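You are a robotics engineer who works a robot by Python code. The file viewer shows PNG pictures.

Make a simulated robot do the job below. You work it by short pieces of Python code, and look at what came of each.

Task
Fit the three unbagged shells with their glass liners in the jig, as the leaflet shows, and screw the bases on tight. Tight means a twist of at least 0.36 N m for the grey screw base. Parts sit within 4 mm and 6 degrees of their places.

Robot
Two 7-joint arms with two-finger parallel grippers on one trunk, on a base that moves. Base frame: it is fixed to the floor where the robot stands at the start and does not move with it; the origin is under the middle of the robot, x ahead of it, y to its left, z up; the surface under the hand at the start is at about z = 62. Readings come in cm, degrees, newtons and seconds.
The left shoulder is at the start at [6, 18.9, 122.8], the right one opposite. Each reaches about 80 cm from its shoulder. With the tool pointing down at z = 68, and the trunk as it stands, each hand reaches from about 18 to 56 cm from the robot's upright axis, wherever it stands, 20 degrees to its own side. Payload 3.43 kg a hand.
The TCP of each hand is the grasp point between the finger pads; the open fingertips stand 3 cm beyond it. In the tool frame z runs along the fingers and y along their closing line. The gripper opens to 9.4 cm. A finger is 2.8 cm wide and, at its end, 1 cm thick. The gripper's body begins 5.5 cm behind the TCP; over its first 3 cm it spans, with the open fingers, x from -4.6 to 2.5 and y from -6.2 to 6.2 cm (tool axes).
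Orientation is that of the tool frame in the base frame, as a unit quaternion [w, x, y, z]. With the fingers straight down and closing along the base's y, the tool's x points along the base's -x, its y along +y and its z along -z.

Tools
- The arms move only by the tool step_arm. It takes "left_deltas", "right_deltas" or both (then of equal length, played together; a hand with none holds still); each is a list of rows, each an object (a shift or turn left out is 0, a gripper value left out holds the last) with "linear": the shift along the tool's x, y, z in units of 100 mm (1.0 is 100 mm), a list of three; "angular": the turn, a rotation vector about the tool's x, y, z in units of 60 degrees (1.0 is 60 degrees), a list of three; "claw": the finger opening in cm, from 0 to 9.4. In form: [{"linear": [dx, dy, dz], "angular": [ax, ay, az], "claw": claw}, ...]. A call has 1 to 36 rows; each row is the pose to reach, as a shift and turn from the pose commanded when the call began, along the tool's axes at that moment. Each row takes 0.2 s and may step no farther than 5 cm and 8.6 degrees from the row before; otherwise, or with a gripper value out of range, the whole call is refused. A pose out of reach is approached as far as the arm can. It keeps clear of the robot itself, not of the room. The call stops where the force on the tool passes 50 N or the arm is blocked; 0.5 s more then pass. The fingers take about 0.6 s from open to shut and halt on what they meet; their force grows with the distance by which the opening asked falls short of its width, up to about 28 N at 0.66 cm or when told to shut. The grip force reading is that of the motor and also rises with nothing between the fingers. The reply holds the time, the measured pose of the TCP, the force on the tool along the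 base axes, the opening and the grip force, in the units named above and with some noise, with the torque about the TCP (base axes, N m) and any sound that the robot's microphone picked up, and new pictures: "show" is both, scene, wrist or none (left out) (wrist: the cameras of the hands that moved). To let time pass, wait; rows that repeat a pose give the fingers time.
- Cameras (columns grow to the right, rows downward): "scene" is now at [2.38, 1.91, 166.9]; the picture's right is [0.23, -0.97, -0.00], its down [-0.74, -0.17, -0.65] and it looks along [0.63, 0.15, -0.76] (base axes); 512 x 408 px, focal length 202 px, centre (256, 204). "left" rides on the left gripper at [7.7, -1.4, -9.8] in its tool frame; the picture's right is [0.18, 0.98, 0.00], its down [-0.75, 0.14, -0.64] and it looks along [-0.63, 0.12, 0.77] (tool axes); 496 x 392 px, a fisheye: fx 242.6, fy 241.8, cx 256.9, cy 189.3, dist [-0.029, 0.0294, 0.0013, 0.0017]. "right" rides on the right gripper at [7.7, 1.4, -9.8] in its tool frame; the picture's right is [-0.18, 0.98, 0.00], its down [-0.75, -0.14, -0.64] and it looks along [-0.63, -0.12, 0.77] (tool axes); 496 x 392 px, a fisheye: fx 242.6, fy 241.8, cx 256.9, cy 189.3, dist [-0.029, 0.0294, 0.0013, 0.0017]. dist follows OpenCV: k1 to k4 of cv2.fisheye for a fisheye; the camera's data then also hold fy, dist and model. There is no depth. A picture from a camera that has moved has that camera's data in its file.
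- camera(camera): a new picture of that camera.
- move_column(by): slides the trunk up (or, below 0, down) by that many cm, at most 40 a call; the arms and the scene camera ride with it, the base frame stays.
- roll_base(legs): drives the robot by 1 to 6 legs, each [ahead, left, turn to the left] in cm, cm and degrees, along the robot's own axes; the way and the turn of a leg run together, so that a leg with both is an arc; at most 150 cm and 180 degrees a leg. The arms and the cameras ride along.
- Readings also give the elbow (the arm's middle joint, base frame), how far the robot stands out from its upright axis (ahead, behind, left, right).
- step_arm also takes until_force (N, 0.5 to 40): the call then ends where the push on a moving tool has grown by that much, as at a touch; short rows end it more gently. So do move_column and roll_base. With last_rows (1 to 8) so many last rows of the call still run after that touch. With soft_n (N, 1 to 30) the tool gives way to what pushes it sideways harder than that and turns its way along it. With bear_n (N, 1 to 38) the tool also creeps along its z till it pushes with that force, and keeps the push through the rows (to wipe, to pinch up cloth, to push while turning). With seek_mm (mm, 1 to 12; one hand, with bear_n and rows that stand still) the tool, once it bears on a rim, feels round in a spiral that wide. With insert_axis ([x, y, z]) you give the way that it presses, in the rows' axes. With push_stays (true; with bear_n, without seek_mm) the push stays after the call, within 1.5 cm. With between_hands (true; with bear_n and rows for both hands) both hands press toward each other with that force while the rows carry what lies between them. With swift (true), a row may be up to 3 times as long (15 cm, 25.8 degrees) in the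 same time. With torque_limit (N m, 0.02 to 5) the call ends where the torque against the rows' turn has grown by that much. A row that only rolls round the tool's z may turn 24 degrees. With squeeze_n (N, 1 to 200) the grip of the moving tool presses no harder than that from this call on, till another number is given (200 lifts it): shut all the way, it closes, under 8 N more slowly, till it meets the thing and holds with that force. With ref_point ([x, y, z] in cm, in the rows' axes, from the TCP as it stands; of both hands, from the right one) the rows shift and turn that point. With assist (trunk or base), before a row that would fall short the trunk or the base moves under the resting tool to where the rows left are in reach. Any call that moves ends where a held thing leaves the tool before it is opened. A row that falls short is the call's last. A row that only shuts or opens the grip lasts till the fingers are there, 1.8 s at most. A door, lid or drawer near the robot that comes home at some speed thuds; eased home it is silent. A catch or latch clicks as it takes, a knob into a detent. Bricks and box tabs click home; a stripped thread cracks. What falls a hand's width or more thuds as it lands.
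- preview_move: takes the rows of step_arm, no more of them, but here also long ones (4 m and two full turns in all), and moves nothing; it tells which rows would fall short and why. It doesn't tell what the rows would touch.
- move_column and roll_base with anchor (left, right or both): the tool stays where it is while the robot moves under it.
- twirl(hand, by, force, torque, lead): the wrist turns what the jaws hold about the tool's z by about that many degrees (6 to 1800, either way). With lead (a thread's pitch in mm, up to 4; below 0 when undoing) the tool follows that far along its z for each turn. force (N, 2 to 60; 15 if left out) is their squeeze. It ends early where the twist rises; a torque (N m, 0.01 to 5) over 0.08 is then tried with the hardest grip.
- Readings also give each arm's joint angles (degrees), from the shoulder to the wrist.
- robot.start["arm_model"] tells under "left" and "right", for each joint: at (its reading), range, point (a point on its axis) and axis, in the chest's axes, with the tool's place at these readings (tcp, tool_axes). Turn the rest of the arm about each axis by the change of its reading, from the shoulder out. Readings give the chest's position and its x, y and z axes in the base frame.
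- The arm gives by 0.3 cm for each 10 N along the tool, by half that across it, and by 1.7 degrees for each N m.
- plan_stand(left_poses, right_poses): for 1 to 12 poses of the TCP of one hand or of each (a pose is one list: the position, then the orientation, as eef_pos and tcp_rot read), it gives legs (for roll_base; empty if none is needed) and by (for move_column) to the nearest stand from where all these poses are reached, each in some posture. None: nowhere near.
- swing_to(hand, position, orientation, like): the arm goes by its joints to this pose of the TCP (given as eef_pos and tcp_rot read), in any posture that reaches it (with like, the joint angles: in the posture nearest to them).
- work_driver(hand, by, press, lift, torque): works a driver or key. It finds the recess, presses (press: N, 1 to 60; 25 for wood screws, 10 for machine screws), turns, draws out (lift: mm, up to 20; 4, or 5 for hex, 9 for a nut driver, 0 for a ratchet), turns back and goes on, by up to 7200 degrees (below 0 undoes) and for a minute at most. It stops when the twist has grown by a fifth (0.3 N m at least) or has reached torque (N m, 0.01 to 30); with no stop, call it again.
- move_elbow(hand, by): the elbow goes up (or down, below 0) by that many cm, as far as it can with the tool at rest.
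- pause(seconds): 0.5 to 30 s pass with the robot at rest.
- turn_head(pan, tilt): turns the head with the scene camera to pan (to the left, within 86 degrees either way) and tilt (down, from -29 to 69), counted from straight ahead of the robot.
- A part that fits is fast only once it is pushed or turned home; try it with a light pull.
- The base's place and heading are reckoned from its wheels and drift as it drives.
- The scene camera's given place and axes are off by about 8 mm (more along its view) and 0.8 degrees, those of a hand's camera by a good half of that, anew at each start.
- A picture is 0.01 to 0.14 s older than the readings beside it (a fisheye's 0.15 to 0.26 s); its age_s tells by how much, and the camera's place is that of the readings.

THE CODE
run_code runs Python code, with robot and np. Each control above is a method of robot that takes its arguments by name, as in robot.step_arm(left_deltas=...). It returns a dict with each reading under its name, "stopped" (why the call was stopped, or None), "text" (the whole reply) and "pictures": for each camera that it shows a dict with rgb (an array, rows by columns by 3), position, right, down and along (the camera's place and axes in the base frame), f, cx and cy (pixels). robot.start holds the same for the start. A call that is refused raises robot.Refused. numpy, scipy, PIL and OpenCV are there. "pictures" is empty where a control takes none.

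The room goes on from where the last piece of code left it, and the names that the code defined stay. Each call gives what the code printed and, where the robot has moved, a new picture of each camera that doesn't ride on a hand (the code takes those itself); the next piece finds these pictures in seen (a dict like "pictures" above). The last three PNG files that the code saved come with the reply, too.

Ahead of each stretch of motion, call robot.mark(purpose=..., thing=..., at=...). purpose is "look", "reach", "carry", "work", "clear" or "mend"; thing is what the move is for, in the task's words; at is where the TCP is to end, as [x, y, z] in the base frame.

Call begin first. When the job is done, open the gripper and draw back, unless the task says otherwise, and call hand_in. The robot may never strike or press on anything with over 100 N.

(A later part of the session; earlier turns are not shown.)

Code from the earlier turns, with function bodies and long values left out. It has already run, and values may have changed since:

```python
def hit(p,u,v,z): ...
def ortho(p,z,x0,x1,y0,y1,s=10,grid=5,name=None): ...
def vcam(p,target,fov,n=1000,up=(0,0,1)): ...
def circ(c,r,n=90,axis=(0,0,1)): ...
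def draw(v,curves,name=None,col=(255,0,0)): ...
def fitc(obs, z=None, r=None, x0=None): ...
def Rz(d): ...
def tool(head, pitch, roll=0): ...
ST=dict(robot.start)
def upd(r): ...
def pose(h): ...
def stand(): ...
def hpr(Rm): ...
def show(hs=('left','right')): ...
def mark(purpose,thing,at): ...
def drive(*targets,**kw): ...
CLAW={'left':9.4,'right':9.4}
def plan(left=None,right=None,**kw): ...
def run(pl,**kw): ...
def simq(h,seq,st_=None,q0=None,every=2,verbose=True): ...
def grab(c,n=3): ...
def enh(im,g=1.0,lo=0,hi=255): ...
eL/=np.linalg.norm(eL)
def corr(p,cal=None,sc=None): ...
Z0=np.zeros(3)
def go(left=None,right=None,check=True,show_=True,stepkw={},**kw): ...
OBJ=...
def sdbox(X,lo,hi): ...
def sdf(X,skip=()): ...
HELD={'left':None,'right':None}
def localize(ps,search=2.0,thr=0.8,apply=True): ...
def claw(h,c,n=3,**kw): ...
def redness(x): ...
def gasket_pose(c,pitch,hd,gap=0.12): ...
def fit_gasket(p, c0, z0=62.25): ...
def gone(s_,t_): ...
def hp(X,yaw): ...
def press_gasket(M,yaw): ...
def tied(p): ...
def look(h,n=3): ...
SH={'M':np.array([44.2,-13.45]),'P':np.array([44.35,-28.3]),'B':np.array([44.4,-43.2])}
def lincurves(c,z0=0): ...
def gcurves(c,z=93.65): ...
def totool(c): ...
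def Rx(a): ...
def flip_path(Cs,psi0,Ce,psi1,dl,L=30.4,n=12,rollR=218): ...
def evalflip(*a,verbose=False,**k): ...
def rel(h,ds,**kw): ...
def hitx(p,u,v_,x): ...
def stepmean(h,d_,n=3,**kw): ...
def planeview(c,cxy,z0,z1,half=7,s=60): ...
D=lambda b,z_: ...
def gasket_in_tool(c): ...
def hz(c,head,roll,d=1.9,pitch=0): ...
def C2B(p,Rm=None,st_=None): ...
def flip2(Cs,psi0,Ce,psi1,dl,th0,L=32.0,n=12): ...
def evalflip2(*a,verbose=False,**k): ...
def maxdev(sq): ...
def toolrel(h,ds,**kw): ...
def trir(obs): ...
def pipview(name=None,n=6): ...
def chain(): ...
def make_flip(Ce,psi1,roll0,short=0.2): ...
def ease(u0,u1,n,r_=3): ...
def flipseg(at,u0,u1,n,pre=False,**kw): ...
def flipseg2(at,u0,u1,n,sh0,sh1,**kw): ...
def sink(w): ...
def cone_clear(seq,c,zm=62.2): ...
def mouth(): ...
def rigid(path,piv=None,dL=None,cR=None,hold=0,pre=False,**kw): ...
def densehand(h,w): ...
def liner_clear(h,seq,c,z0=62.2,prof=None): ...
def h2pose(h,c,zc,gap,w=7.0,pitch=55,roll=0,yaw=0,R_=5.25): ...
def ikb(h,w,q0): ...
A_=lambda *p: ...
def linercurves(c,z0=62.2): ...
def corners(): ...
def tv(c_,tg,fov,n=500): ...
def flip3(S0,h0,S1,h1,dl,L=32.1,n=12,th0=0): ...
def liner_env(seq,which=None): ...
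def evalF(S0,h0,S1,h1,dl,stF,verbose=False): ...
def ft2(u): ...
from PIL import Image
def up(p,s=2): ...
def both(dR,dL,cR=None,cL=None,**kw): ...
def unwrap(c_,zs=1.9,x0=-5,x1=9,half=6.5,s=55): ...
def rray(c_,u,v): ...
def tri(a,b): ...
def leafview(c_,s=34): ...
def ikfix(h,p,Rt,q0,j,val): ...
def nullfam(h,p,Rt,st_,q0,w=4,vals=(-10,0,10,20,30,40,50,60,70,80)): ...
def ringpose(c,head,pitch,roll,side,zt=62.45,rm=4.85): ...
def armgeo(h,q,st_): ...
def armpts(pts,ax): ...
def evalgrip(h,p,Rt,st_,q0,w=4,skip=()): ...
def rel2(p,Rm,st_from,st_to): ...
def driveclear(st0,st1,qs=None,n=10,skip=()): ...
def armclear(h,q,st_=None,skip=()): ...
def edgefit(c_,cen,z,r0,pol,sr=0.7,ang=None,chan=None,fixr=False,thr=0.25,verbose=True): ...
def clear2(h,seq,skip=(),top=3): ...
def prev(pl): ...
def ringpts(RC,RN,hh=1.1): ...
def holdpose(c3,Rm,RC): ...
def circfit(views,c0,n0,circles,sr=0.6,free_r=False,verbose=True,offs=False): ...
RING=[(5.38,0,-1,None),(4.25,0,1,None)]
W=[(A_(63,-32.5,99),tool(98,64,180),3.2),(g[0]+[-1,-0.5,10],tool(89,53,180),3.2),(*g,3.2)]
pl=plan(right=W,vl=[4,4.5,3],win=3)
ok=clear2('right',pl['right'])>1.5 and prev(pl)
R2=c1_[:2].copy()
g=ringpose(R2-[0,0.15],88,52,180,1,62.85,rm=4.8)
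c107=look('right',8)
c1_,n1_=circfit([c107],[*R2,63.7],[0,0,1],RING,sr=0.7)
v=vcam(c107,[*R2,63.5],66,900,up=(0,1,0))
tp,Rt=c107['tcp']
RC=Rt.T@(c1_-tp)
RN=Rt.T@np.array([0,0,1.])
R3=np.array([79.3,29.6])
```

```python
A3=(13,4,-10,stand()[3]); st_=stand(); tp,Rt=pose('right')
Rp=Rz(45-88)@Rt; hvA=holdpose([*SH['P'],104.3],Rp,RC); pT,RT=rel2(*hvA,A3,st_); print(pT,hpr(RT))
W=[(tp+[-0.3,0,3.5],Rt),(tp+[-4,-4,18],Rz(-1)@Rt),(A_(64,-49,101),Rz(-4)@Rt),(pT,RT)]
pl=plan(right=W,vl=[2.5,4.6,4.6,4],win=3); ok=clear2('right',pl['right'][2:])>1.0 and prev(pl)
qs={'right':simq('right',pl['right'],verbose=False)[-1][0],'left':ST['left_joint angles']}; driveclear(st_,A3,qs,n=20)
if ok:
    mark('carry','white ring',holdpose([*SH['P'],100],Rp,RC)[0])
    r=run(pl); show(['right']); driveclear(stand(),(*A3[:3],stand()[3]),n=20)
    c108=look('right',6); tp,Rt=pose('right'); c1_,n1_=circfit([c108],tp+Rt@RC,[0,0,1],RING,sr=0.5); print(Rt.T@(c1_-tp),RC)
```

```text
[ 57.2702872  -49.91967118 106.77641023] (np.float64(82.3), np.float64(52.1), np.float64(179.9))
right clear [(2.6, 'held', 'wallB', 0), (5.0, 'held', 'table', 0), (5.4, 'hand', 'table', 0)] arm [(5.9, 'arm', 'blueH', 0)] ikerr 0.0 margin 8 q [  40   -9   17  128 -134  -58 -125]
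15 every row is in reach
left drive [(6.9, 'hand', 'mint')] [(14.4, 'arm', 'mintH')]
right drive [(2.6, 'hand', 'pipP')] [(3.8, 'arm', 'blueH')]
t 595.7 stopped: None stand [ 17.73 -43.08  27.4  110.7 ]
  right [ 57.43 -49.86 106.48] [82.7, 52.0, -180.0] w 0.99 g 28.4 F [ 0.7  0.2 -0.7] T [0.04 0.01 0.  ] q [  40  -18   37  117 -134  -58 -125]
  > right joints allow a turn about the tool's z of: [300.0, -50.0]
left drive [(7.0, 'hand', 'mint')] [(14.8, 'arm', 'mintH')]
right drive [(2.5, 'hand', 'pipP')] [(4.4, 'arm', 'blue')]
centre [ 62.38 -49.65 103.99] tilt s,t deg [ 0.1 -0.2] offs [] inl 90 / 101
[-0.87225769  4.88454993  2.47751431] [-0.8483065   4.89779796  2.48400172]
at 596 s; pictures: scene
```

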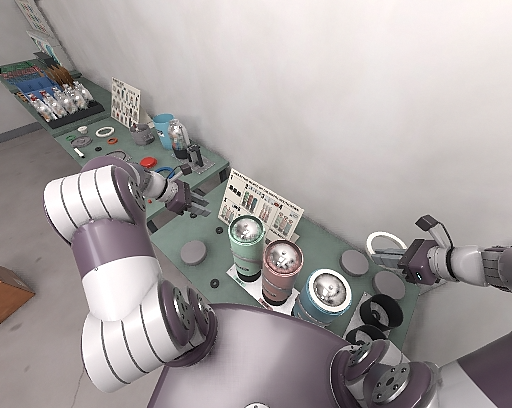

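```python
r=drive(A3[:3]); r=upd(robot.pause(seconds=0.5)); show()
ps=[grab('scene',6),grab('right',4),grab('left',4)]; print(localize(ps),stand())
c109=look('right',8); tp,Rt=pose('right'); rc=tp+Rt@RC; print(rc)
v=vcam(c109,[*SH['P'],100],50,1100,up=(0,1,0)); draw(v,[circ(rc,5.38,40,Rt@RN),circ([*SH['P'],98.3],5.6,60)],'a.png')
cl_=look('left',8); up(cl_).save('b.png')
```

```text
t 599.2 stopped: None stand [ 13.5    4.24 -11.77 110.68]
  left [ 57.05  25.52 104.23] [-71.5, 50.1, 180.0] w 3.21 g 0.1 F [-0.1 -0.4 -0.5] T [ 0.02  0.01 -0.05] q [  41  -13   61   80 -137  -67 -123]
  right [ 40.03 -26.14 106.54] [43.6, 52.0, 179.9] w 0.99 g 28.1 F [0.2 0.  0.5] T [ 0.02 -0.01 -0.01] q [  40  -18   37  117 -134  -58 -125]
shift [0.17 0.08 0.84] n [25 15 20] med px 0.45 sd [0.02 0.09 0.08]
[0.1695016  0.08473612 0.83565426] (np.float64(13.60131428881313), np.float64(4.525028352902279), np.float64(-10.930543752738073), np.float64(110.68))
[ 44.62634367 -28.35847573 104.06576022]
at 599 s; pictures: scene, a.png, b.png
```

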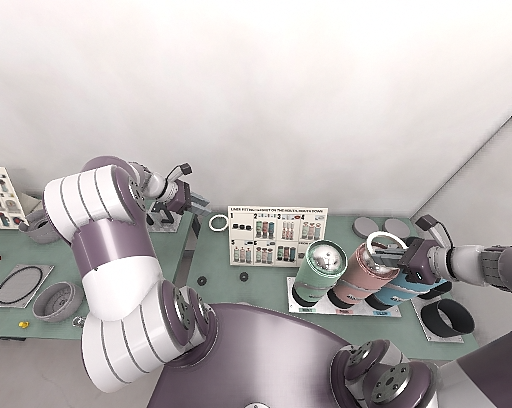

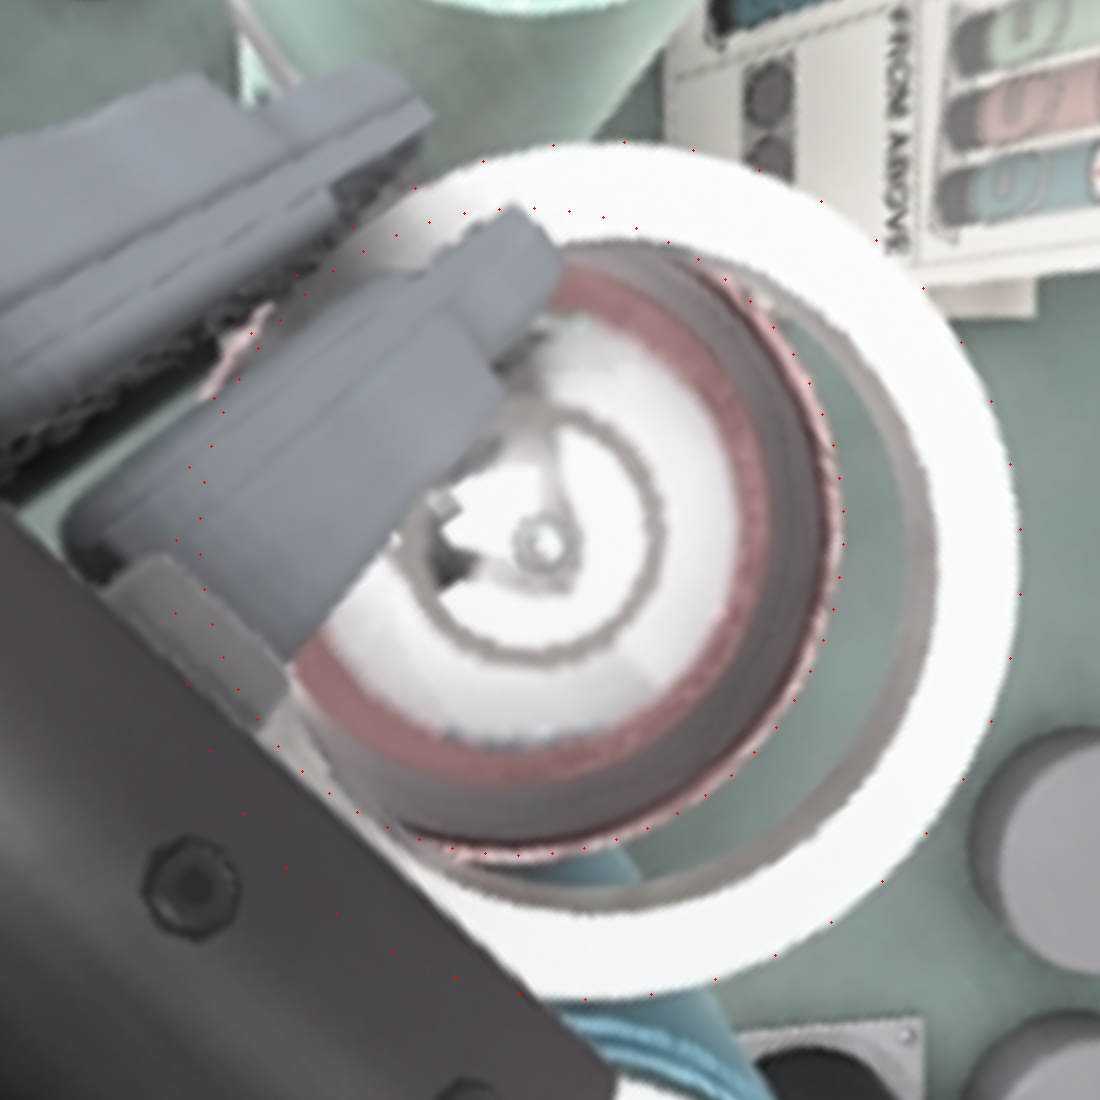

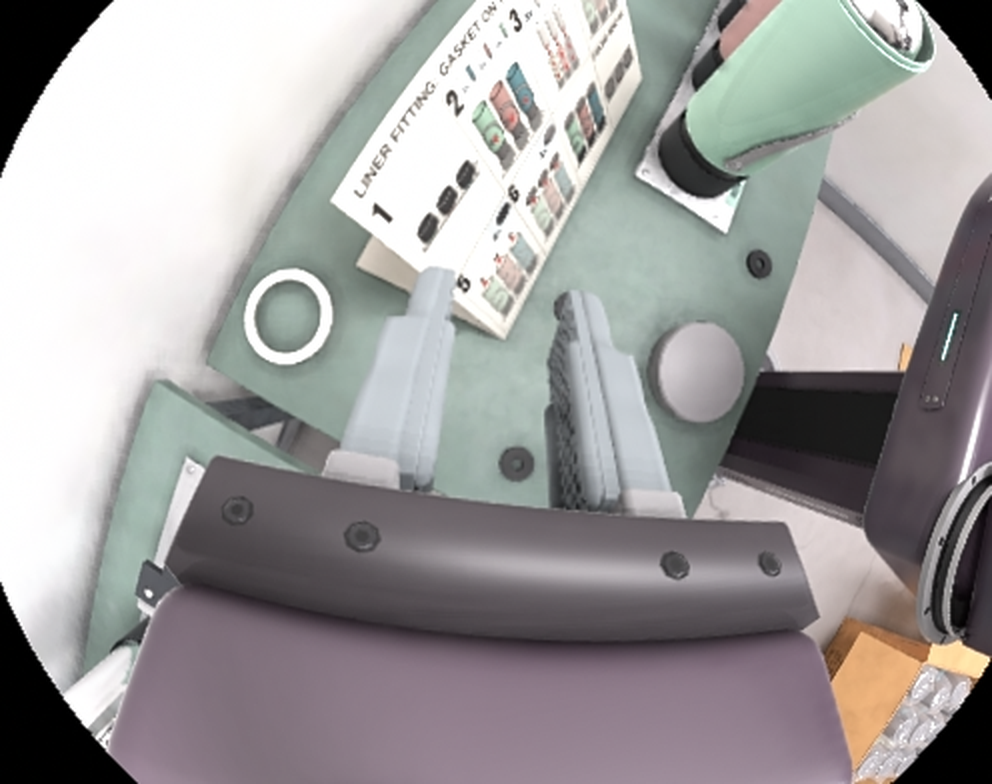

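```python
rimp=[(705,265),(755,305),(800,380),(826,460),(834,540),(822,620),(790,700),(730,770),(650,823),(560,852),(480,857),(420,840),(262,316),(232,350),(208,388)]
rf=fitc([(v,rimp)],z=98.3); pp=hit(v,545,544,100.5); print(rf,pp)
tg=(rf[0][:2]+pp[:2])/2
d_=np.r_[tg,99.9]-rc; print(d_)
r=rel('right',[(d_[0]*min(1,2*u),d_[1]*min(1,2*u),d_[2]*u) for u in (0.15,0.4,0.65,0.8,0.9,0.96,1.0)],until_force=2)
tp,Rt=pose('right'); print(tp+Rt@RC)
if np.linalg.norm((tp+Rt@RC)[:2]-tg)<0.25:
    mark('clear','white ring',tp+[0,0,4])
    r=rel('right',[(0,0,0.0,1.6),(0,0,0.1),(0,0,0.6),(-0.1,0.1,1.8),(-0.2,0.2,3.3),(-0.3,0.3,4.0)]); HELD['right']=None
c110=look('right',8); c1_,n1_=circfit([c110],[*tg,99.4],[0,0,1],RING)
v=vcam(c110,[*SH['P'],98.5],50,900,up=(0,1,0)); draw(v,[circ(c1_,5.38,50,n1_),circ(c1_,4.25,50,n1_)],'a.png')
```

```text
(array([ 44.12, -28.24,  98.3 ,   5.68]), np.float64(0.045)) [ 44.20311727 -28.16376481 100.5       ]
[-0.46478503  0.15659332 -4.16576022]
t 601.5 stopped: None stand [ 13.6    4.53 -10.93 110.68]
  right [ 40.03 -25.38 102.4 ] [44.4, 52.0, 179.9] w 0.99 g 27.5 F [-0.5  0.5 -0.4] T [ 0.01 -0.    0.  ] q [  41  -16   43  118 -130  -53 -133]
  > right joints allow a turn about the tool's z of: [310.0, -40.0]
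[ 44.08224369 -28.27098161  99.92576022]
t 603.5 stopped: None stand [ 13.6    4.53 -10.93 110.68]
  right [ 39.65 -24.97 106.38] [44.2, 52.0, 179.8] w 1.57 g 0.1 F [-0.2  1.1 -0.4] T [ 0.03 -0.01  0.01] q [  41  -19   36  120 -134  -58 -126]
  > right joints allow a turn about the tool's z of: [300.0, -40.0]
centre [ 44.05 -28.2   98.86] tilt s,t deg [-2.5  0.2] offs [] inl 85 / 103
at 603 s; pictures: scene, a.png
```

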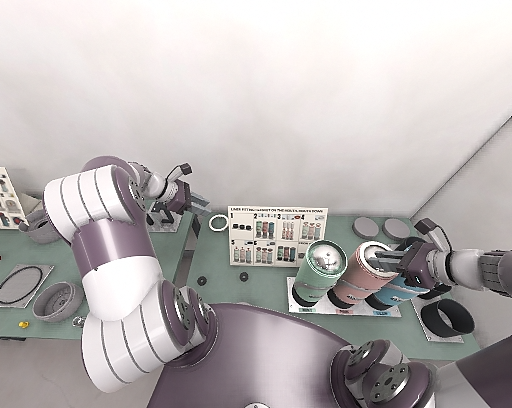

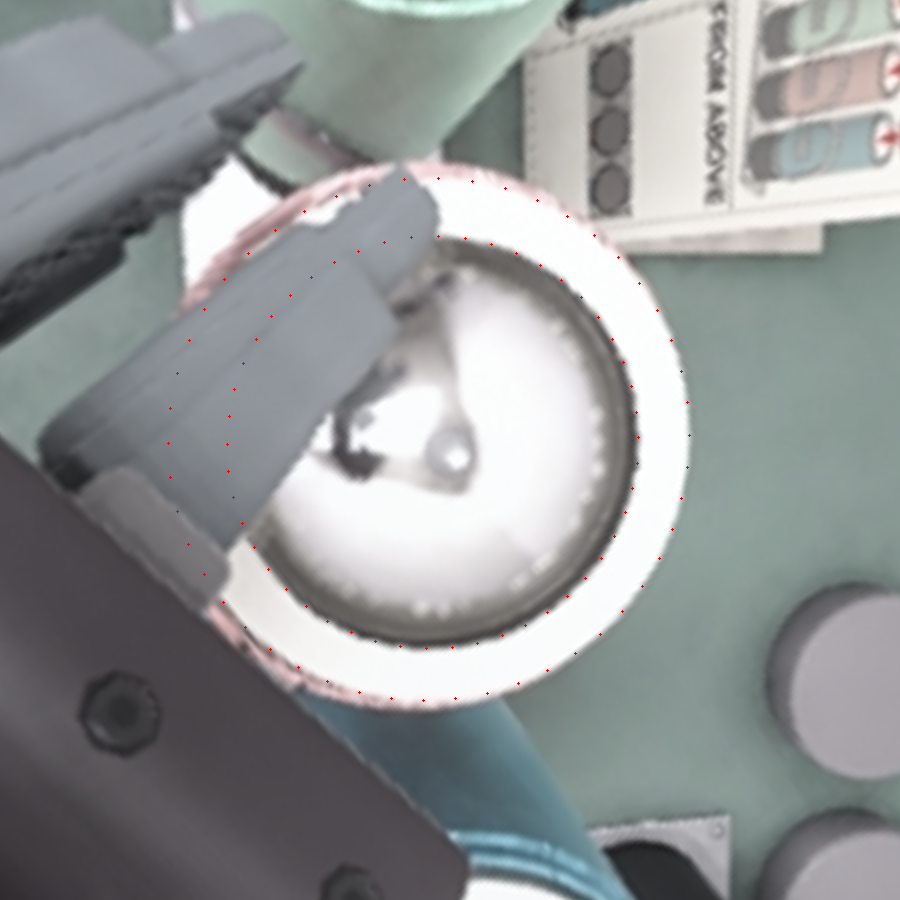

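```python
cl_=look('left',8); sE=corr(grab('scene',8),sc=Z0)
c1_,n1_=circfit([cl_],[*R3,63.5],[0,0,1],RING,sr=1.2); R3,_=edgefit(cl_,c1_,63.5,5.4,-1,0.8)
PAD={'A':np.array([29.7,-5.7]),'B':np.array([50.0,13.5]),'C':np.array([47.05,32.1])}
for k_ in PAD:
    for c_ in (cl_,sE):
        print(k_,c_['cam'],end=' '); 
        try: edgefit(c_,PAD[k_],63.0,2.0,1,0.9)
        except Exception as e: print('x')
edgefit(cl_,(33,13.3),65.9,5.9,-1,1.0,chan=[1,-1,0.3])
Image.fromarray(ortho(cl_,63.0,22,88,-12,45,s=16,grid=5)).save('a.png')
st_=stand()
for head,pitch in [(60,60),(90,60),(100,65),(80,70)]:
    Rm=tool(head,pitch,180); p=np.r_[PAD['B'],62.6]-Rm@[-1.0,0,3.0]
    print('padB',head,pitch,evalgrip('right',p,Rm,st_,[-45,60,40,50,-110,-40,-128],w=5.5))
    for hd in (20,45,70):
        Rm=tool(hd,pitch,180); p=np.r_[SH['B'],99.8]-Rm@[-1.0,0,3.0]; o=evalgrip('right',p,Rm,st_,[30,10,30,100,-130,-50,-128],w=4,skip=('domeB','pipB','blue')); print('    blue',hd,None if o is None else o[:3])
```

```text
centre [78.   29.94 64.45] tilt s,t deg [-0.5 -0.2] offs [] inl 122 / 144
c [78.36 30.  ] r 5.55 inl 88 / 90
A left c [29.71 -5.26] r 2.15 inl 48 / 90
A scene c [30.2  -5.13] r 2.21 inl 28 / 90
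B left c [49.85 13.92] r 2.09 inl 43 / 90
B scene c [49.52 14.07] r 2.09 inl 52 / 90
C left c [47.13 32.54] r 2.05 inl 79 / 90
C scene c [46.74 32.8 ] r 2.14 inl 53 / 90
c [32.74 13.04] r 5.94 inl 65 / 90
padB 60 60 (array([ -45,   51,   81,   27,  -64,  -14, -140]), (2.0, 'leaflet'), (4.8, 'mint'), [(45, 6.2), (60, 5.8), (75, 5.1)])
    blue 20 (array([  49,   17,   13,  107, -137,  -46, -111]), (5.8, 'pink'), (15.4, 'mintH'))
    blue 45 (array([  49,   23,   14,   93, -147,  -62, -124]), (5.7, 'pink'), (15.4, 'mintH'))
    blue 70 (array([  46,   30,   15,   80, -156,  -76, -137]), (6.4, 'pink'), (15.4, 'mintH'))
padB 90 60 (array([ -38,   60,   60,   38, -102,  -27, -136]), (2.1, 'leaflet'), (3.2, 'mint'), [(0, 5.7), (15, 5.4), (30, 4.8), (45, 4.1), (60, 3.2), (75, 2.2)])
    blue 20 (array([  49,   17,   13,  107, -137,  -46, -111]), (5.8, 'pink'), (15.4, 'mintH'))
    blue 45 (array([  49,   23,   14,   93, -147,  -62, -124]), (5.7, 'pink'), (15.4, 'mintH'))
    blue 70 (array([  46,   30,   15,   80, -156,  -76, -137]), (6.4, 'pink'), (15.4, 'mintH'))
padB 100 65 (array([ -40,   65,   46,   47, -116,  -27, -130]), (1.8, 'leaflet'), (5.2, 'mint'), [(0, 7.0), (15, 6.7), (30, 6.1), (45, 5.3), (60, 4.3), (75, 2.9)])
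    blue 20 (array([  46,   18,   11,  106, -145,  -45, -103]), (5.7, 'pink'), (15.4, 'mintH'))
    blue 45 (array([  46,   23,   13,   95, -151,  -59, -119]), (5.6, 'pink'), (15.4, 'mintH'))
    blue 70 (array([  44,   28,   14,   83, -159,  -71, -135]), (6.3, 'pink'), (15.4, 'mintH'))
padB 80 70 (array([ -44,   61,   49,   51, -107,  -15, -118]), (2.0, 'leaflet'), (7.2, 'mint'), [(0, 8.8), (15, 8.6), (30, 8.1), (45, 7.4), (60, 6.5), (75, 5.4)])
    blue 20 (array([  43,   18,   10,  105, -152,  -45,  -94]), (5.6, 'pink'), (15.4, 'mintH'))
    blue 45 (array([  44,   22,   12,   96, -156,  -56, -114]), (5.5, 'pink'), (15.4, 'mintH'))
    blue 70 (array([  42,   26,   13,   87, -162,  -67, -132]), (6.2, 'pink'), (15.4, 'mintH'))
at 603 s; pictures: a.png
```

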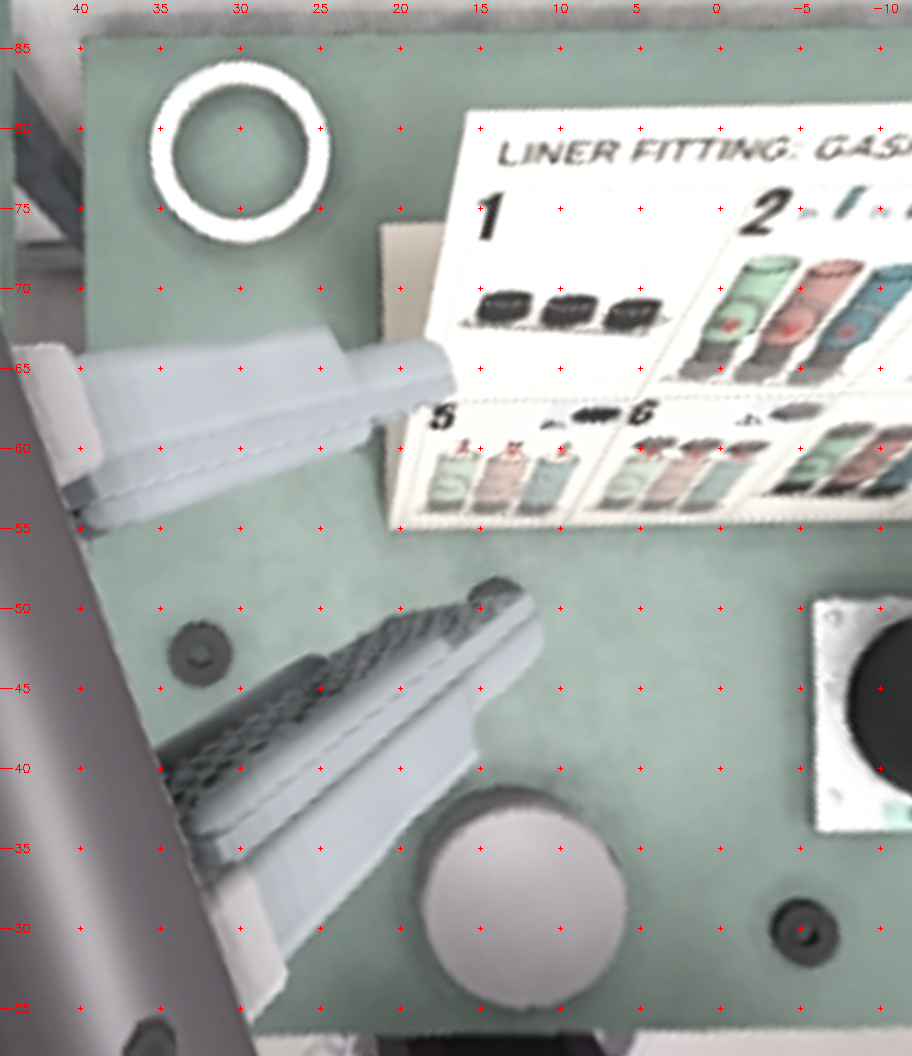

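```python
_sdf0=sdf
def sdf(X,skip=()):
    D=_sdf0(X,skip)
    if 'leafback' not in skip:
        Y=(X-[55.8,0,62.3])@np.array([eL[2],0,-eL[0]])
        D['leafback']=np.maximum(sdbox(X,(55.5,-21.8,60),(74.5,21.2,89)),-Y)
    return D
PAD={'A':np.array([29.8,-5.4]),'B':np.array([49.7,13.9]),'C':np.array([47.05,32.4])}; R3=np.array([78.4,30.0]); OBJ['base1']=(32.8,13.1,6.0,62.2,66.0)
def padpose(c,head,pitch,zt,roll=180,ahead=0.65):
    Rm=tool(head,pitch,roll); xs=1.35 if Rm[2,0]<0 else -1.35
    return np.r_[c,zt]-Rz(head)@np.array([ahead,0,0])-Rm@np.array([xs,0,3.0]),Rm
gL=ringpose(R3,-48,58,180,-1,65.4); gR=padpose(PAD['B'],88,72,65.3)
tp,Rt=pose('right'); tl,Rl=pose('left')
WL=[(A_(66,28.5,103),tool(-62,53,180),3.2),(A_(72.5,29,95),tool(-54,56,180),3.2),(gL[0]+[0,1,10],gL[1],3.2),(*gL,3.2)]
WR=[(A_(42,-12,108),tool(62,60,180),3),(A_(47,7,103),tool(82,68,180),4.5),(gR[0]+[-0.5,0,10],gR[1],5.6),(*gR,5.6)]
CLAW['left']=3.2; CLAW['right']=1.6
pl=plan(left=WL,right=WR,vl=[4.2,4.6,4.6,3],win=3); ok=min(clear2('left',pl['left']),clear2('right',pl['right']))>1.2 and prev(pl)
```

```text
left clear [(2.1, 'hand', 'leafback', 19), (3.2, 'hand', 'table', 19), (3.6, 'hand', 'leaflet', 14)] arm [(9.2, 'arm', 'leafback', 19)] ikerr 0.0 margin 10 q [  28   74   30   46 -115  -32 -122]
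right clear [(3.1, 'hand', 'table', 19), (3.5, 'hand', 'leafback', 19), (3.5, 'hand', 'leaflet', 19)] arm [(8.9, 'arm', 'mint', 19)] ikerr 0.0 margin 3 q [ -45   63   31   69 -109  -15 -123]
20 every row is in reach
at 603 s; pictures: scene
```

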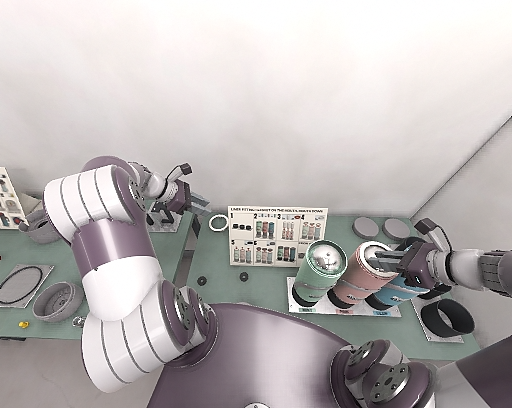

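```python
gR=padpose(PAD['B'],102,70,65.3)
WR=[(A_(42,-12,108),tool(66,60,180),3),(A_(47,7,103),tool(92,67,180),4.5),(gR[0]+[-0.5,0,10],gR[1],5.6),(*gR,5.6)]
pl=plan(left=WL,right=WR,vl=[4.2,4.6,4.6,3],win=3); ok=min(clear2('left',pl['left']),clear2('right',pl['right']))>1.2 and prev(pl)
if ok:
    mark('reach','white ring',ringpose(R3,-48,58,180,-1,62.9)[0])
    r=run(pl); show(); print(armclear('right',ST['right_joint angles']),armclear('left',ST['left_joint angles']))
    c111=look('left',8); c1_,n1_=circfit([c111],[*R3,63.7],[0,0,1],RING,sr=0.9)
    c112=look('right',8); pc,pr=edgefit(c112,PAD['B'],63.1,2.0,1,0.7); ph,phr=edgefit(c112,pc,63.1,0.7,1,0.35)
    v=vcam(c111,[*R3,63.5],60,800,up=(1,0,0)); v2=vcam(c112,[*PAD['B'],63],36,800,up=(0,1,0)); v2['rgb']=enh(v2['rgb'],0.7)
    Image.fromarray(np.hstack([draw(v,[circ(c1_,5.38,60,n1_),circ(c1_,4.25,60,n1_)]),draw(v2,[circ([*pc,63.1],pr,30)])])).save('a.png')
```

```text
left clear [(2.1, 'hand', 'leafback', 19), (3.2, 'hand', 'table', 19), (3.6, 'hand', 'leaflet', 14)] arm [(9.2, 'arm', 'leafback', 19)] ikerr 0.0 margin 10 q [  28   74   30   46 -115  -32 -122]
right clear [(3.1, 'hand', 'table', 19), (3.4, 'hand', 'leafback', 19), (3.4, 'hand', 'leaflet', 19)] arm [(8.4, 'arm', 'mint', 19)] ikerr 0.0 margin 3 q [ -42   67   26   70 -118  -21 -130]
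20 every row is in reach
t 608.5 stopped: None stand [ 13.73   4.81 -10.93 110.57]
  left [74.62 27.09 68.56] [-48.3, 58.1, 179.8] w 3.21 g 0.2 F [-0.4  0.   0.5] T [ 0.04 -0.04  0.02] q [  27   69   46   29 -122  -34 -113]
  right [49.92 13.54 68.64] [101.5, 70.2, 179.4] w 5.58 g 0.1 F [-0.   0.2  0.2] T [ 0.06  0.01 -0.02] q [ -42   61   39   60 -123  -22 -124]
  > left joints allow a turn about the tool's z of: [70.0, -300.0] / right joints allow a turn about the tool's z of: [310.0, -70.0]
[(8.1, 'mint'), (10.2, 'mintH')] [(9.2, 'leafback'), (10.2, 'leaflet')]
centre [78.24 30.03 63.88] tilt s,t deg [ 0.2 -0. ] offs [] inl 117 / 124
c [49.88 14.06] r 2.01 inl 71 / 90
c [49.79 14.06] r 0.72 inl 79 / 90
at 608 s; pictures: scene, a.png
```

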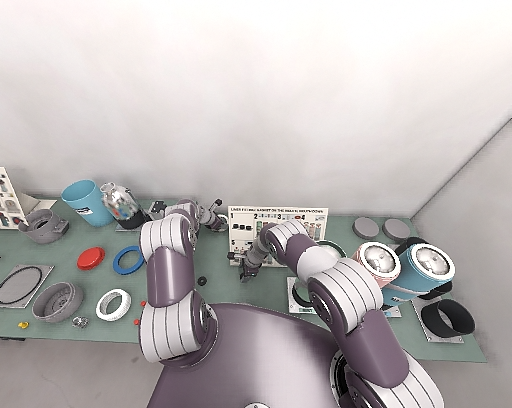

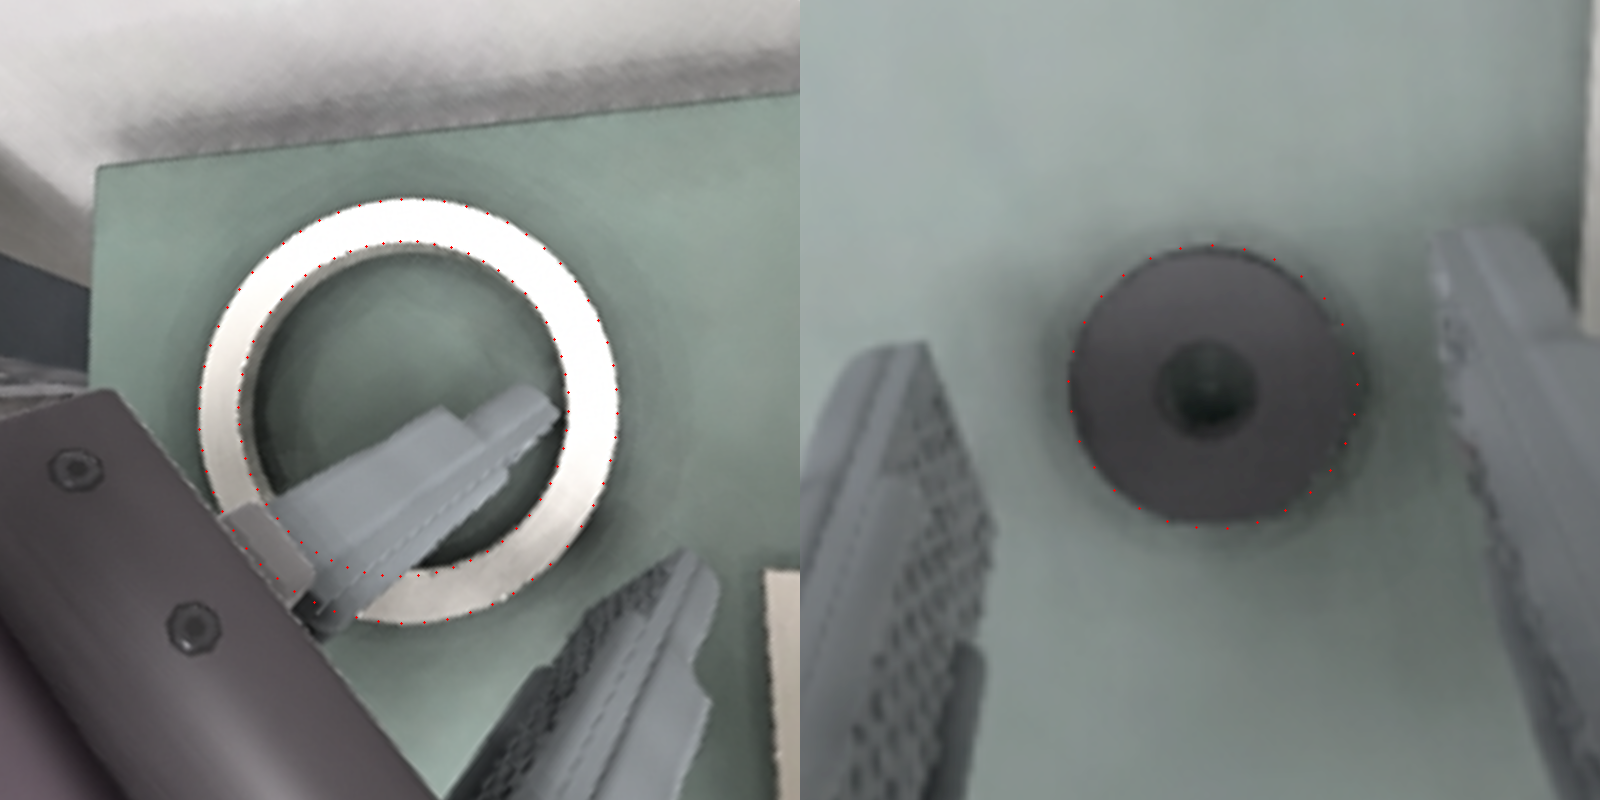

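```python
R3=c1_[:2].copy(); PAD['B']=np.array([49.82,14.06])
gL=ringpose(R3-0.3*np.array([np.cos(np.radians(-48)),np.sin(np.radians(-48))]),-48,58,180,-1,62.9,rm=4.8); gR=padpose(PAD['B'],102,70,62.45)
r=go(left=[(gL[0]+[0,0,1.0],gL[1],2.8),(*gL,2.6),(*gL,2.6)],right=[(gR[0]+[0,0,1.4],gR[1],5.4),(gR[0]+[0,0,0.5],gR[1],5.2),(*gR,5.2)],vl=[1.0,0.5,0.25],win=1,stepkw=dict(until_force=3))
print(pose('right')[0]-gR[0],pose('left')[0]-gL[0])
up_=0.12 if r['stopped'] else 0.0
r=both([(0,0,up_)]*3,[(0,0,0)]*3,cR=[3.0,None,None],cL=[0.0,None,None])
c113=look('left',8); c1_,n1_=circfit([c113],[*R3,63.8],[0,0,1],RING,sr=0.7)
c114=look('right',8); pc,pr=edgefit(c114,PAD['B'],63.1,2.0,1,0.5); ph,phr=edgefit(c114,pc,63.1,0.7,1,0.35)
v=vcam(c113,[*R3,63.5],66,800,up=(1,0,0)); v2=vcam(c114,[*PAD['B'],63],36,800,up=(0,1,0)); v2['rgb']=enh(v2['rgb'],0.7)
Image.fromarray(np.hstack([draw(v,[circ(c1_,5.38,60,n1_),circ(c1_,4.25,60,n1_)]),draw(v2,[circ([*ph,63.1],phr,20)])])).save('a.png')
```

```text
t 610.8 stopped: None stand [ 13.73   4.81 -10.93 110.57]
  left [74.15 27.38 66.19] [-47.9, 57.8, 179.7] w 2.6 g 0.1 F [-0.1  0.5  0.5] T [ 0.01 -0.    0.02] q [  28   75   44   27 -121  -34 -114]
  right [49.8  13.66 65.59] [102.3, 70.0, -179.9] w 5.2 g 0.1 F [-0.5 -0.1 -0.2] T [-0.04 -0.02 -0.02] q [ -42   68   37   55 -123  -23 -124]
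  > left joints allow a turn about the tool's z of: [70.0, -300.0] / right joints allow a turn about the tool's z of: [310.0, -70.0]
[-0.10759707 -0.00392464 -0.14080506] [-0.01971713  0.0124742   0.0304647 ]
t 611.7 stopped: None stand [ 13.73   4.8  -10.93 110.57]
  left [74.16 27.34 66.16] [-48.1, 57.8, 179.5] w 0.96 g 28.0 F [-0.2 -0.2  1.3] T [-0.06 -0.02  0.01] q [  28   75   44   26 -121  -34 -114]
  right [49.9  13.71 65.67] [102.3, 69.8, -179.5] w 3.88 g 24.3 F [-0.2 -0.5  0.6] T [0.   0.   0.02] q [ -42   68   37   55 -123  -23 -124]
  > left joints allow a turn about the tool's z of: [70.0, -300.0] / right joints allow a turn about the tool's z of: [310.0, -70.0]
centre [78.18 29.93 63.82] tilt s,t deg [-0.3 -0.4] offs [] inl 97 / 108
c [49.95 14.17] r 2.0 inl 57 / 90
c [49.91 14.16] r 0.72 inl 89 / 90
at 612 s; pictures: scene, a.png
```

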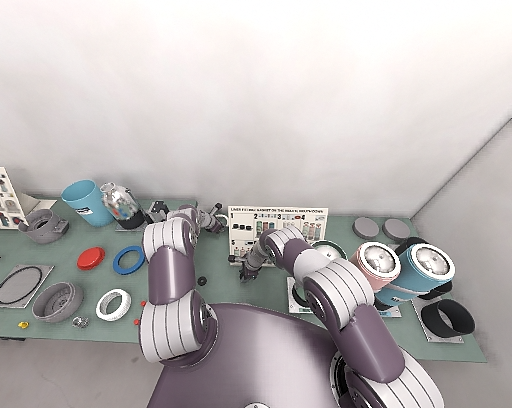

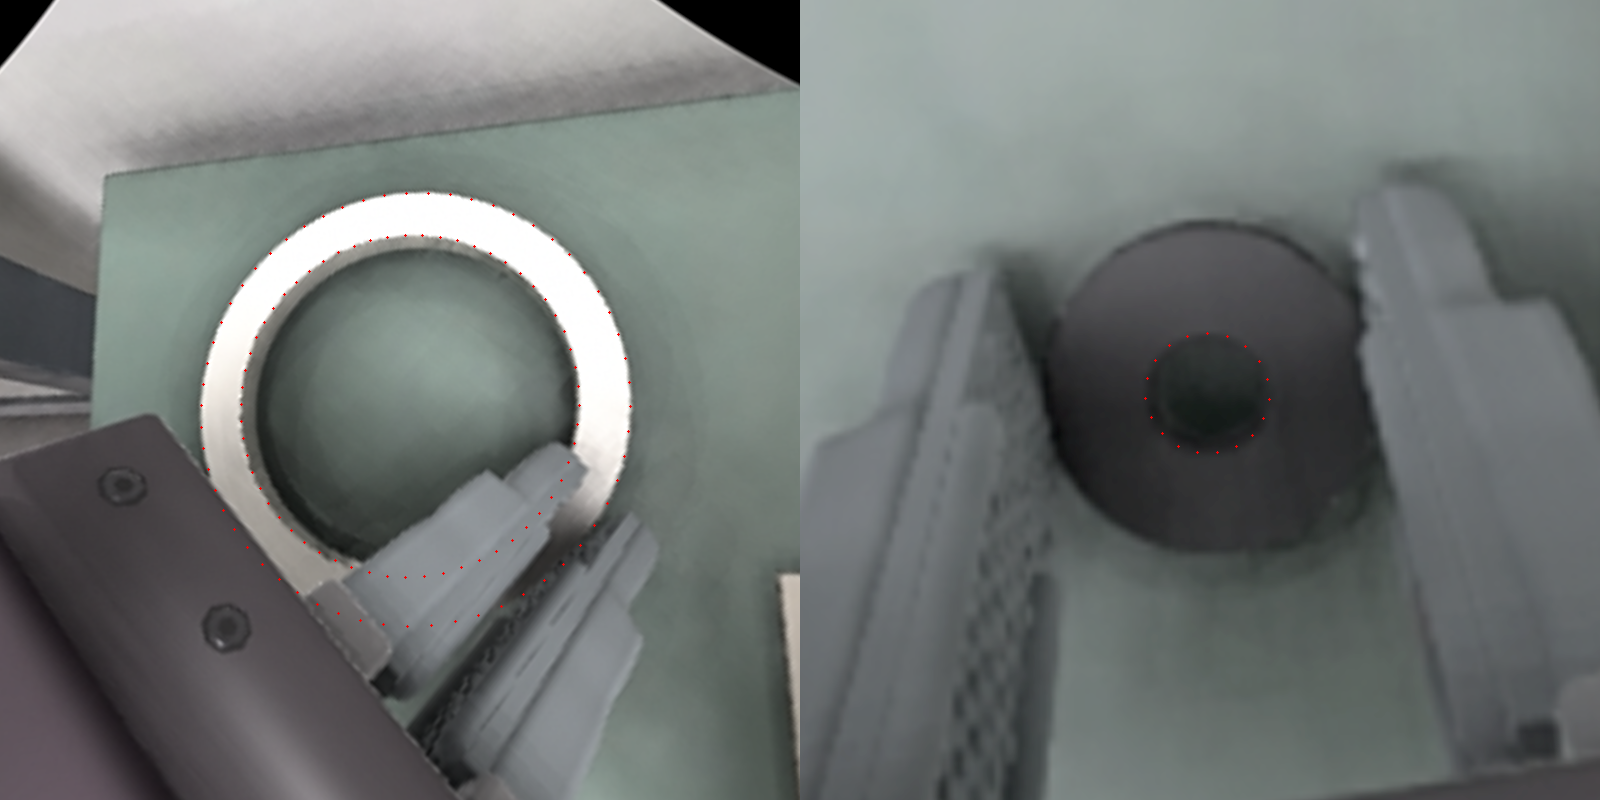

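```python
tl,Rl=c113['tcp']; RCl=Rl.T@(c1_-tl); RNl=Rl.T@np.array([0,0,1.]); HELD['left']=ringpts(RCl,RNl)
tp,Rt=c114['tcp']; PC=Rt.T@(np.r_[ph,63.1]-tp); PN=Rt.T@np.array([0,0,1.]); HELD['right']=np.vstack([circ(PC-PN*k,2.0,12,PN) for k in(0,0.9)]); print(RCl,PC)
gone(*PAD['B'])
tp,Rt=pose('right'); tl,Rl=pose('left')
RpL=Rz(-100+48)@Rl; RpR=Rz(42-102)@Rt
hvL=holdpose([*SH['M'],102.6],RpL,RCl); hvR=holdpose([*SH['B'],103.0],RpR,PC)
WR=[(tp+[0,0,4],Rt),(A_(48,9,100),Rz(-6)@Rt),(A_(44,-8,108.5),Rz(-25)@Rt),(A_(43.5,-36,107.5),Rz(-55)@Rt),hvR]
WL=[(tl+[0,0.3,4],Rl),(A_(71.5,29,96),Rz(-5)@Rl),(A_(62,19,105),Rz(-22)@Rl),(A_(43,-6,107),Rz(-47)@Rl),hvL]
pl=plan(left=WL,right=WR,vl=[2.5,4.7,4.6,4.6,3],win=3); ok=min(clear2('left',pl['left'][2:]),clear2('right',pl['right'][2:]))>0.9 and prev(pl)
if ok:
    mark('carry','white ring',holdpose([*SH['M'],100],RpL,RCl)[0])
    r=run(pl); show()
    c115=look('left',8); tl,Rl=pose('left'); rc=tl+Rl@RCl; c116=look('right',8); tp,Rt=pose('right'); pc3=tp+Rt@PC; print(rc,pc3)
    v=vcam(c115,[*SH['M'],100],50,1000,up=(0,1,0)); draw(v,[circ(rc,5.38,40,Rl@RNl),circ([*SH['M'],98.3],5.68,60)],'a.png')
    v2=vcam(c116,[*SH['B'],100],44,1000,up=(0,1,0)); draw(v2,[circ(pc3,0.72,20,Rt@PN),circ(pc3,2.0,30,Rt@PN)],'b.png')
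```

```text
[-0.56950034 -4.73863406  2.38654693] [-0.47949433  0.10558578  2.56130947]
left clear [(2.0, 'held', 'pipM', 19), (2.4, 'hand', 'domeM', 22), (2.5, 'held', 'domeM', 21)] arm [(9.9, 'arm', 'stuff2', 1)] ikerr 0.0 margin 15 q [ -41    6   10  123 -125  -29  -95]
right clear [(1.8, 'held', 'pipB', 21), (2.0, 'hand', 'pipB', 21), (2.8, 'held', 'domeB', 22)] arm [(8.2, 'arm', 'mint', 0)] ikerr 0.0 margin 7 q [  45   22    7   97 -157  -59 -110]
25 every row is in reach
t 617.8 stopped: None stand [ 13.45   4.42 -10.93 111.15]
  left [ 39.14 -11.85 104.77] [-100.6, 58.0, 179.0] w 0.96 g 28.1 F [-0.2 -0.8 -0.3] T [ 0.02 -0.01  0.03] q [ -41  -11   41  106 -132  -32  -87]
  right [ 44.16 -43.54 105.41] [43.2, 69.7, -178.8] w 3.88 g 24.6 F [-0.6 -0.1 -0.1] T [0.   0.03 0.01] q [  44   16   18   91 -157  -60 -110]
  > left joints allow a turn about the tool's z of: [90.0, -270.0] / right joints allow a turn about the tool's z of: [280.0, -60.0]
[ 43.6536392  -13.42144309 102.40210675] [ 44.55024794 -43.30984268 102.84107757]
at 618 s; pictures: scene, a.png, b.png
```

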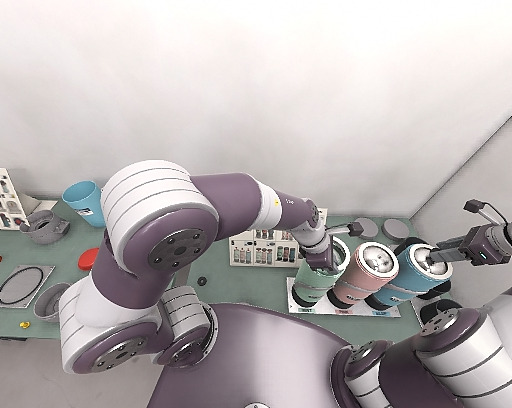

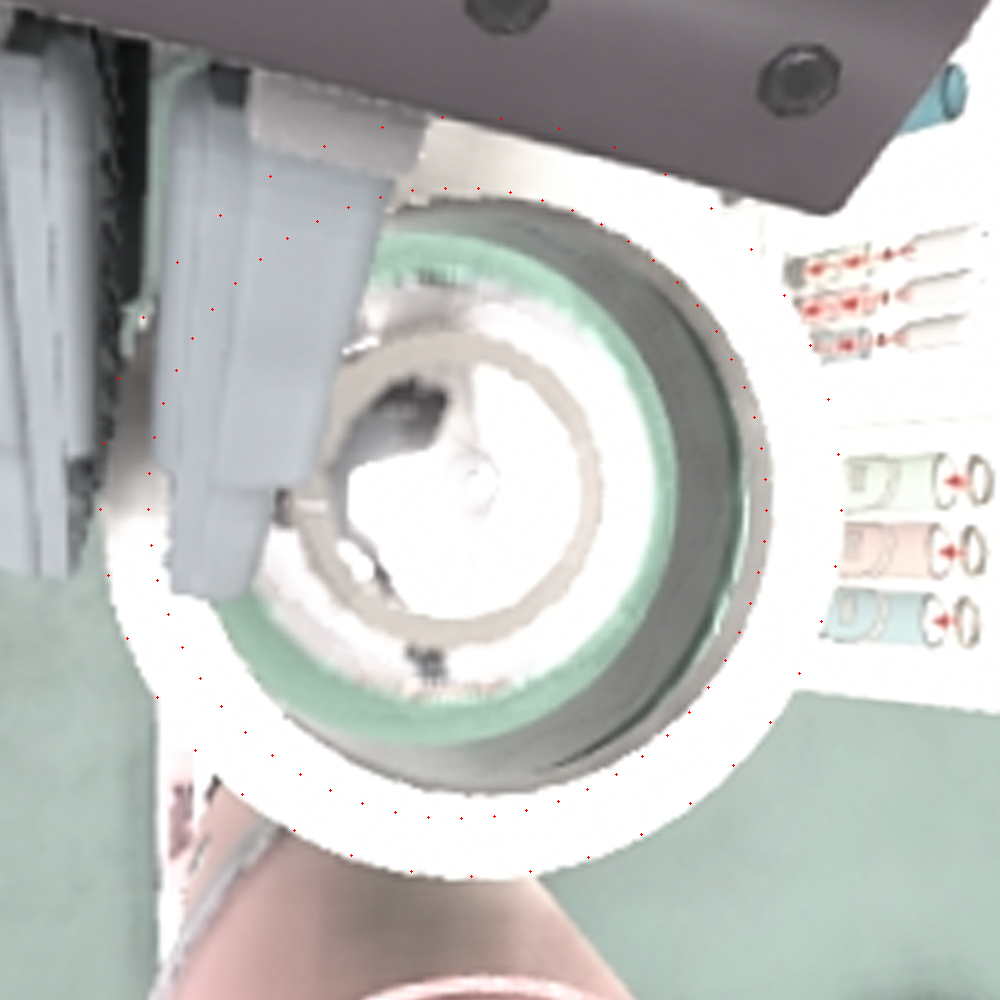

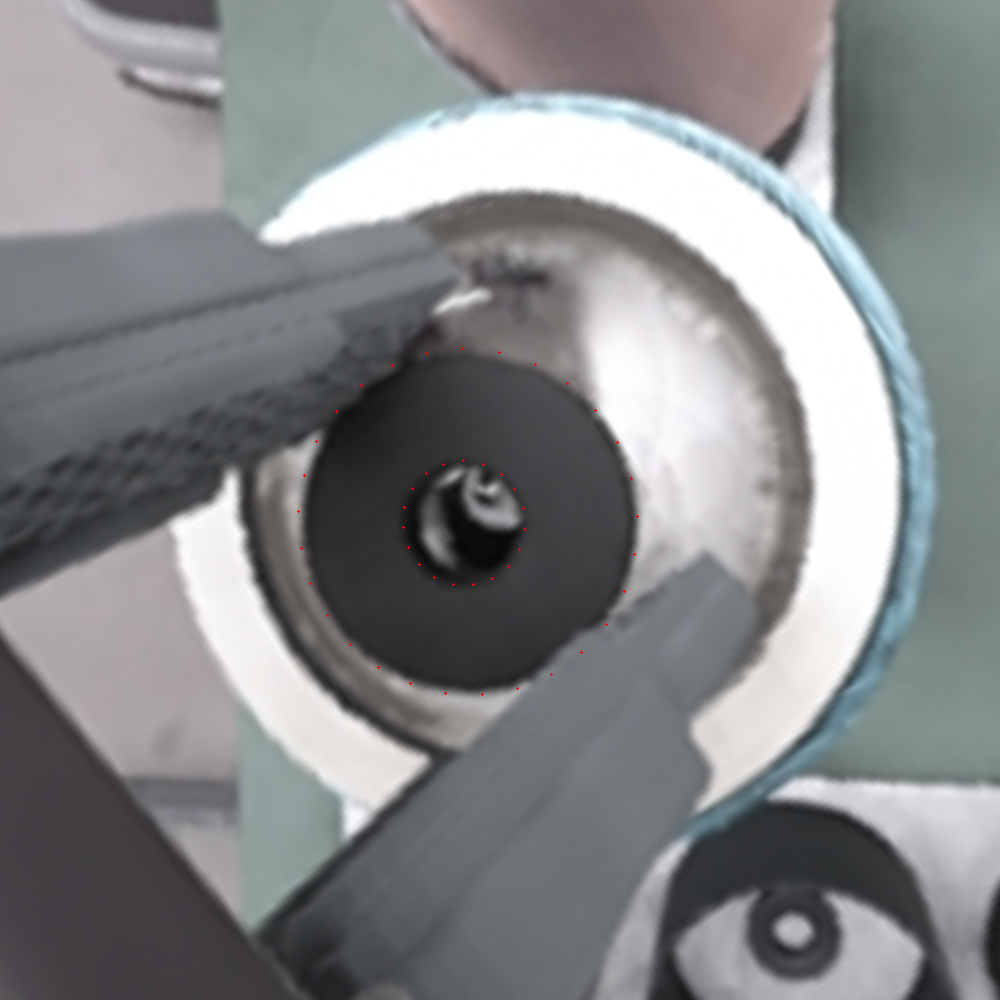

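```python
rimp=[(668,285),(700,325),(724,380),(738,440),(743,520),(732,590),(700,655),(645,722),(572,762)]
rf=fitc([(v,rimp)],z=98.3); rf2=fitc([(v,rimp)],z=98.3,r=5.55); pp=hit(v,470,482,99.7); print(rf,rf2,pp)
rr=fitc([(v,[(332,360),(420,335),(520,350),(585,430),(590,520),(545,600),(450,635),(360,605),(310,530)])],z=99.0); print('ring reflection',rr)
c1_,n1_=circfit([c115],rc,[0,0,1],RING,sr=0.4); print(rc)
v3=vcam(c115,[*pp[:2],100],14,800,up=(0,1,0)); v3['rgb']=enh(v3['rgb'],3,150,255); draw(v3,[circ([*pp[:2],99.7],0.55,20)],'a.png')
cb_,nb_=circfit([c116],[44.4,-43.2,98.9],[0,0,1],RING,sr=0.6); print('pip blue',hit(v2,482,490,100.5))
```

```text
(array([ 44.02, -13.21,  98.3 ,   5.45]), np.float64(0.047)) (array([ 43.9 , -13.19,  98.3 ,   5.55]), np.float64(0.051)) [ 43.76527253 -13.15448926  99.7       ]
ring reflection (array([ 43.55, -13.1 ,  99.  ,   2.64]), np.float64(0.089))
centre [ 43.6  -13.35 102.42] tilt s,t deg [-0.8  2.9] offs [] inl 78 / 105
[ 43.6536392  -13.42144309 102.40210675]
centre [ 44.38 -43.09  99.01] tilt s,t deg [-0. -1.] offs [] inl 97 / 102
pip blue [ 44.26275918 -43.04628064 100.5       ]
at 618 s; pictures: a.png
```

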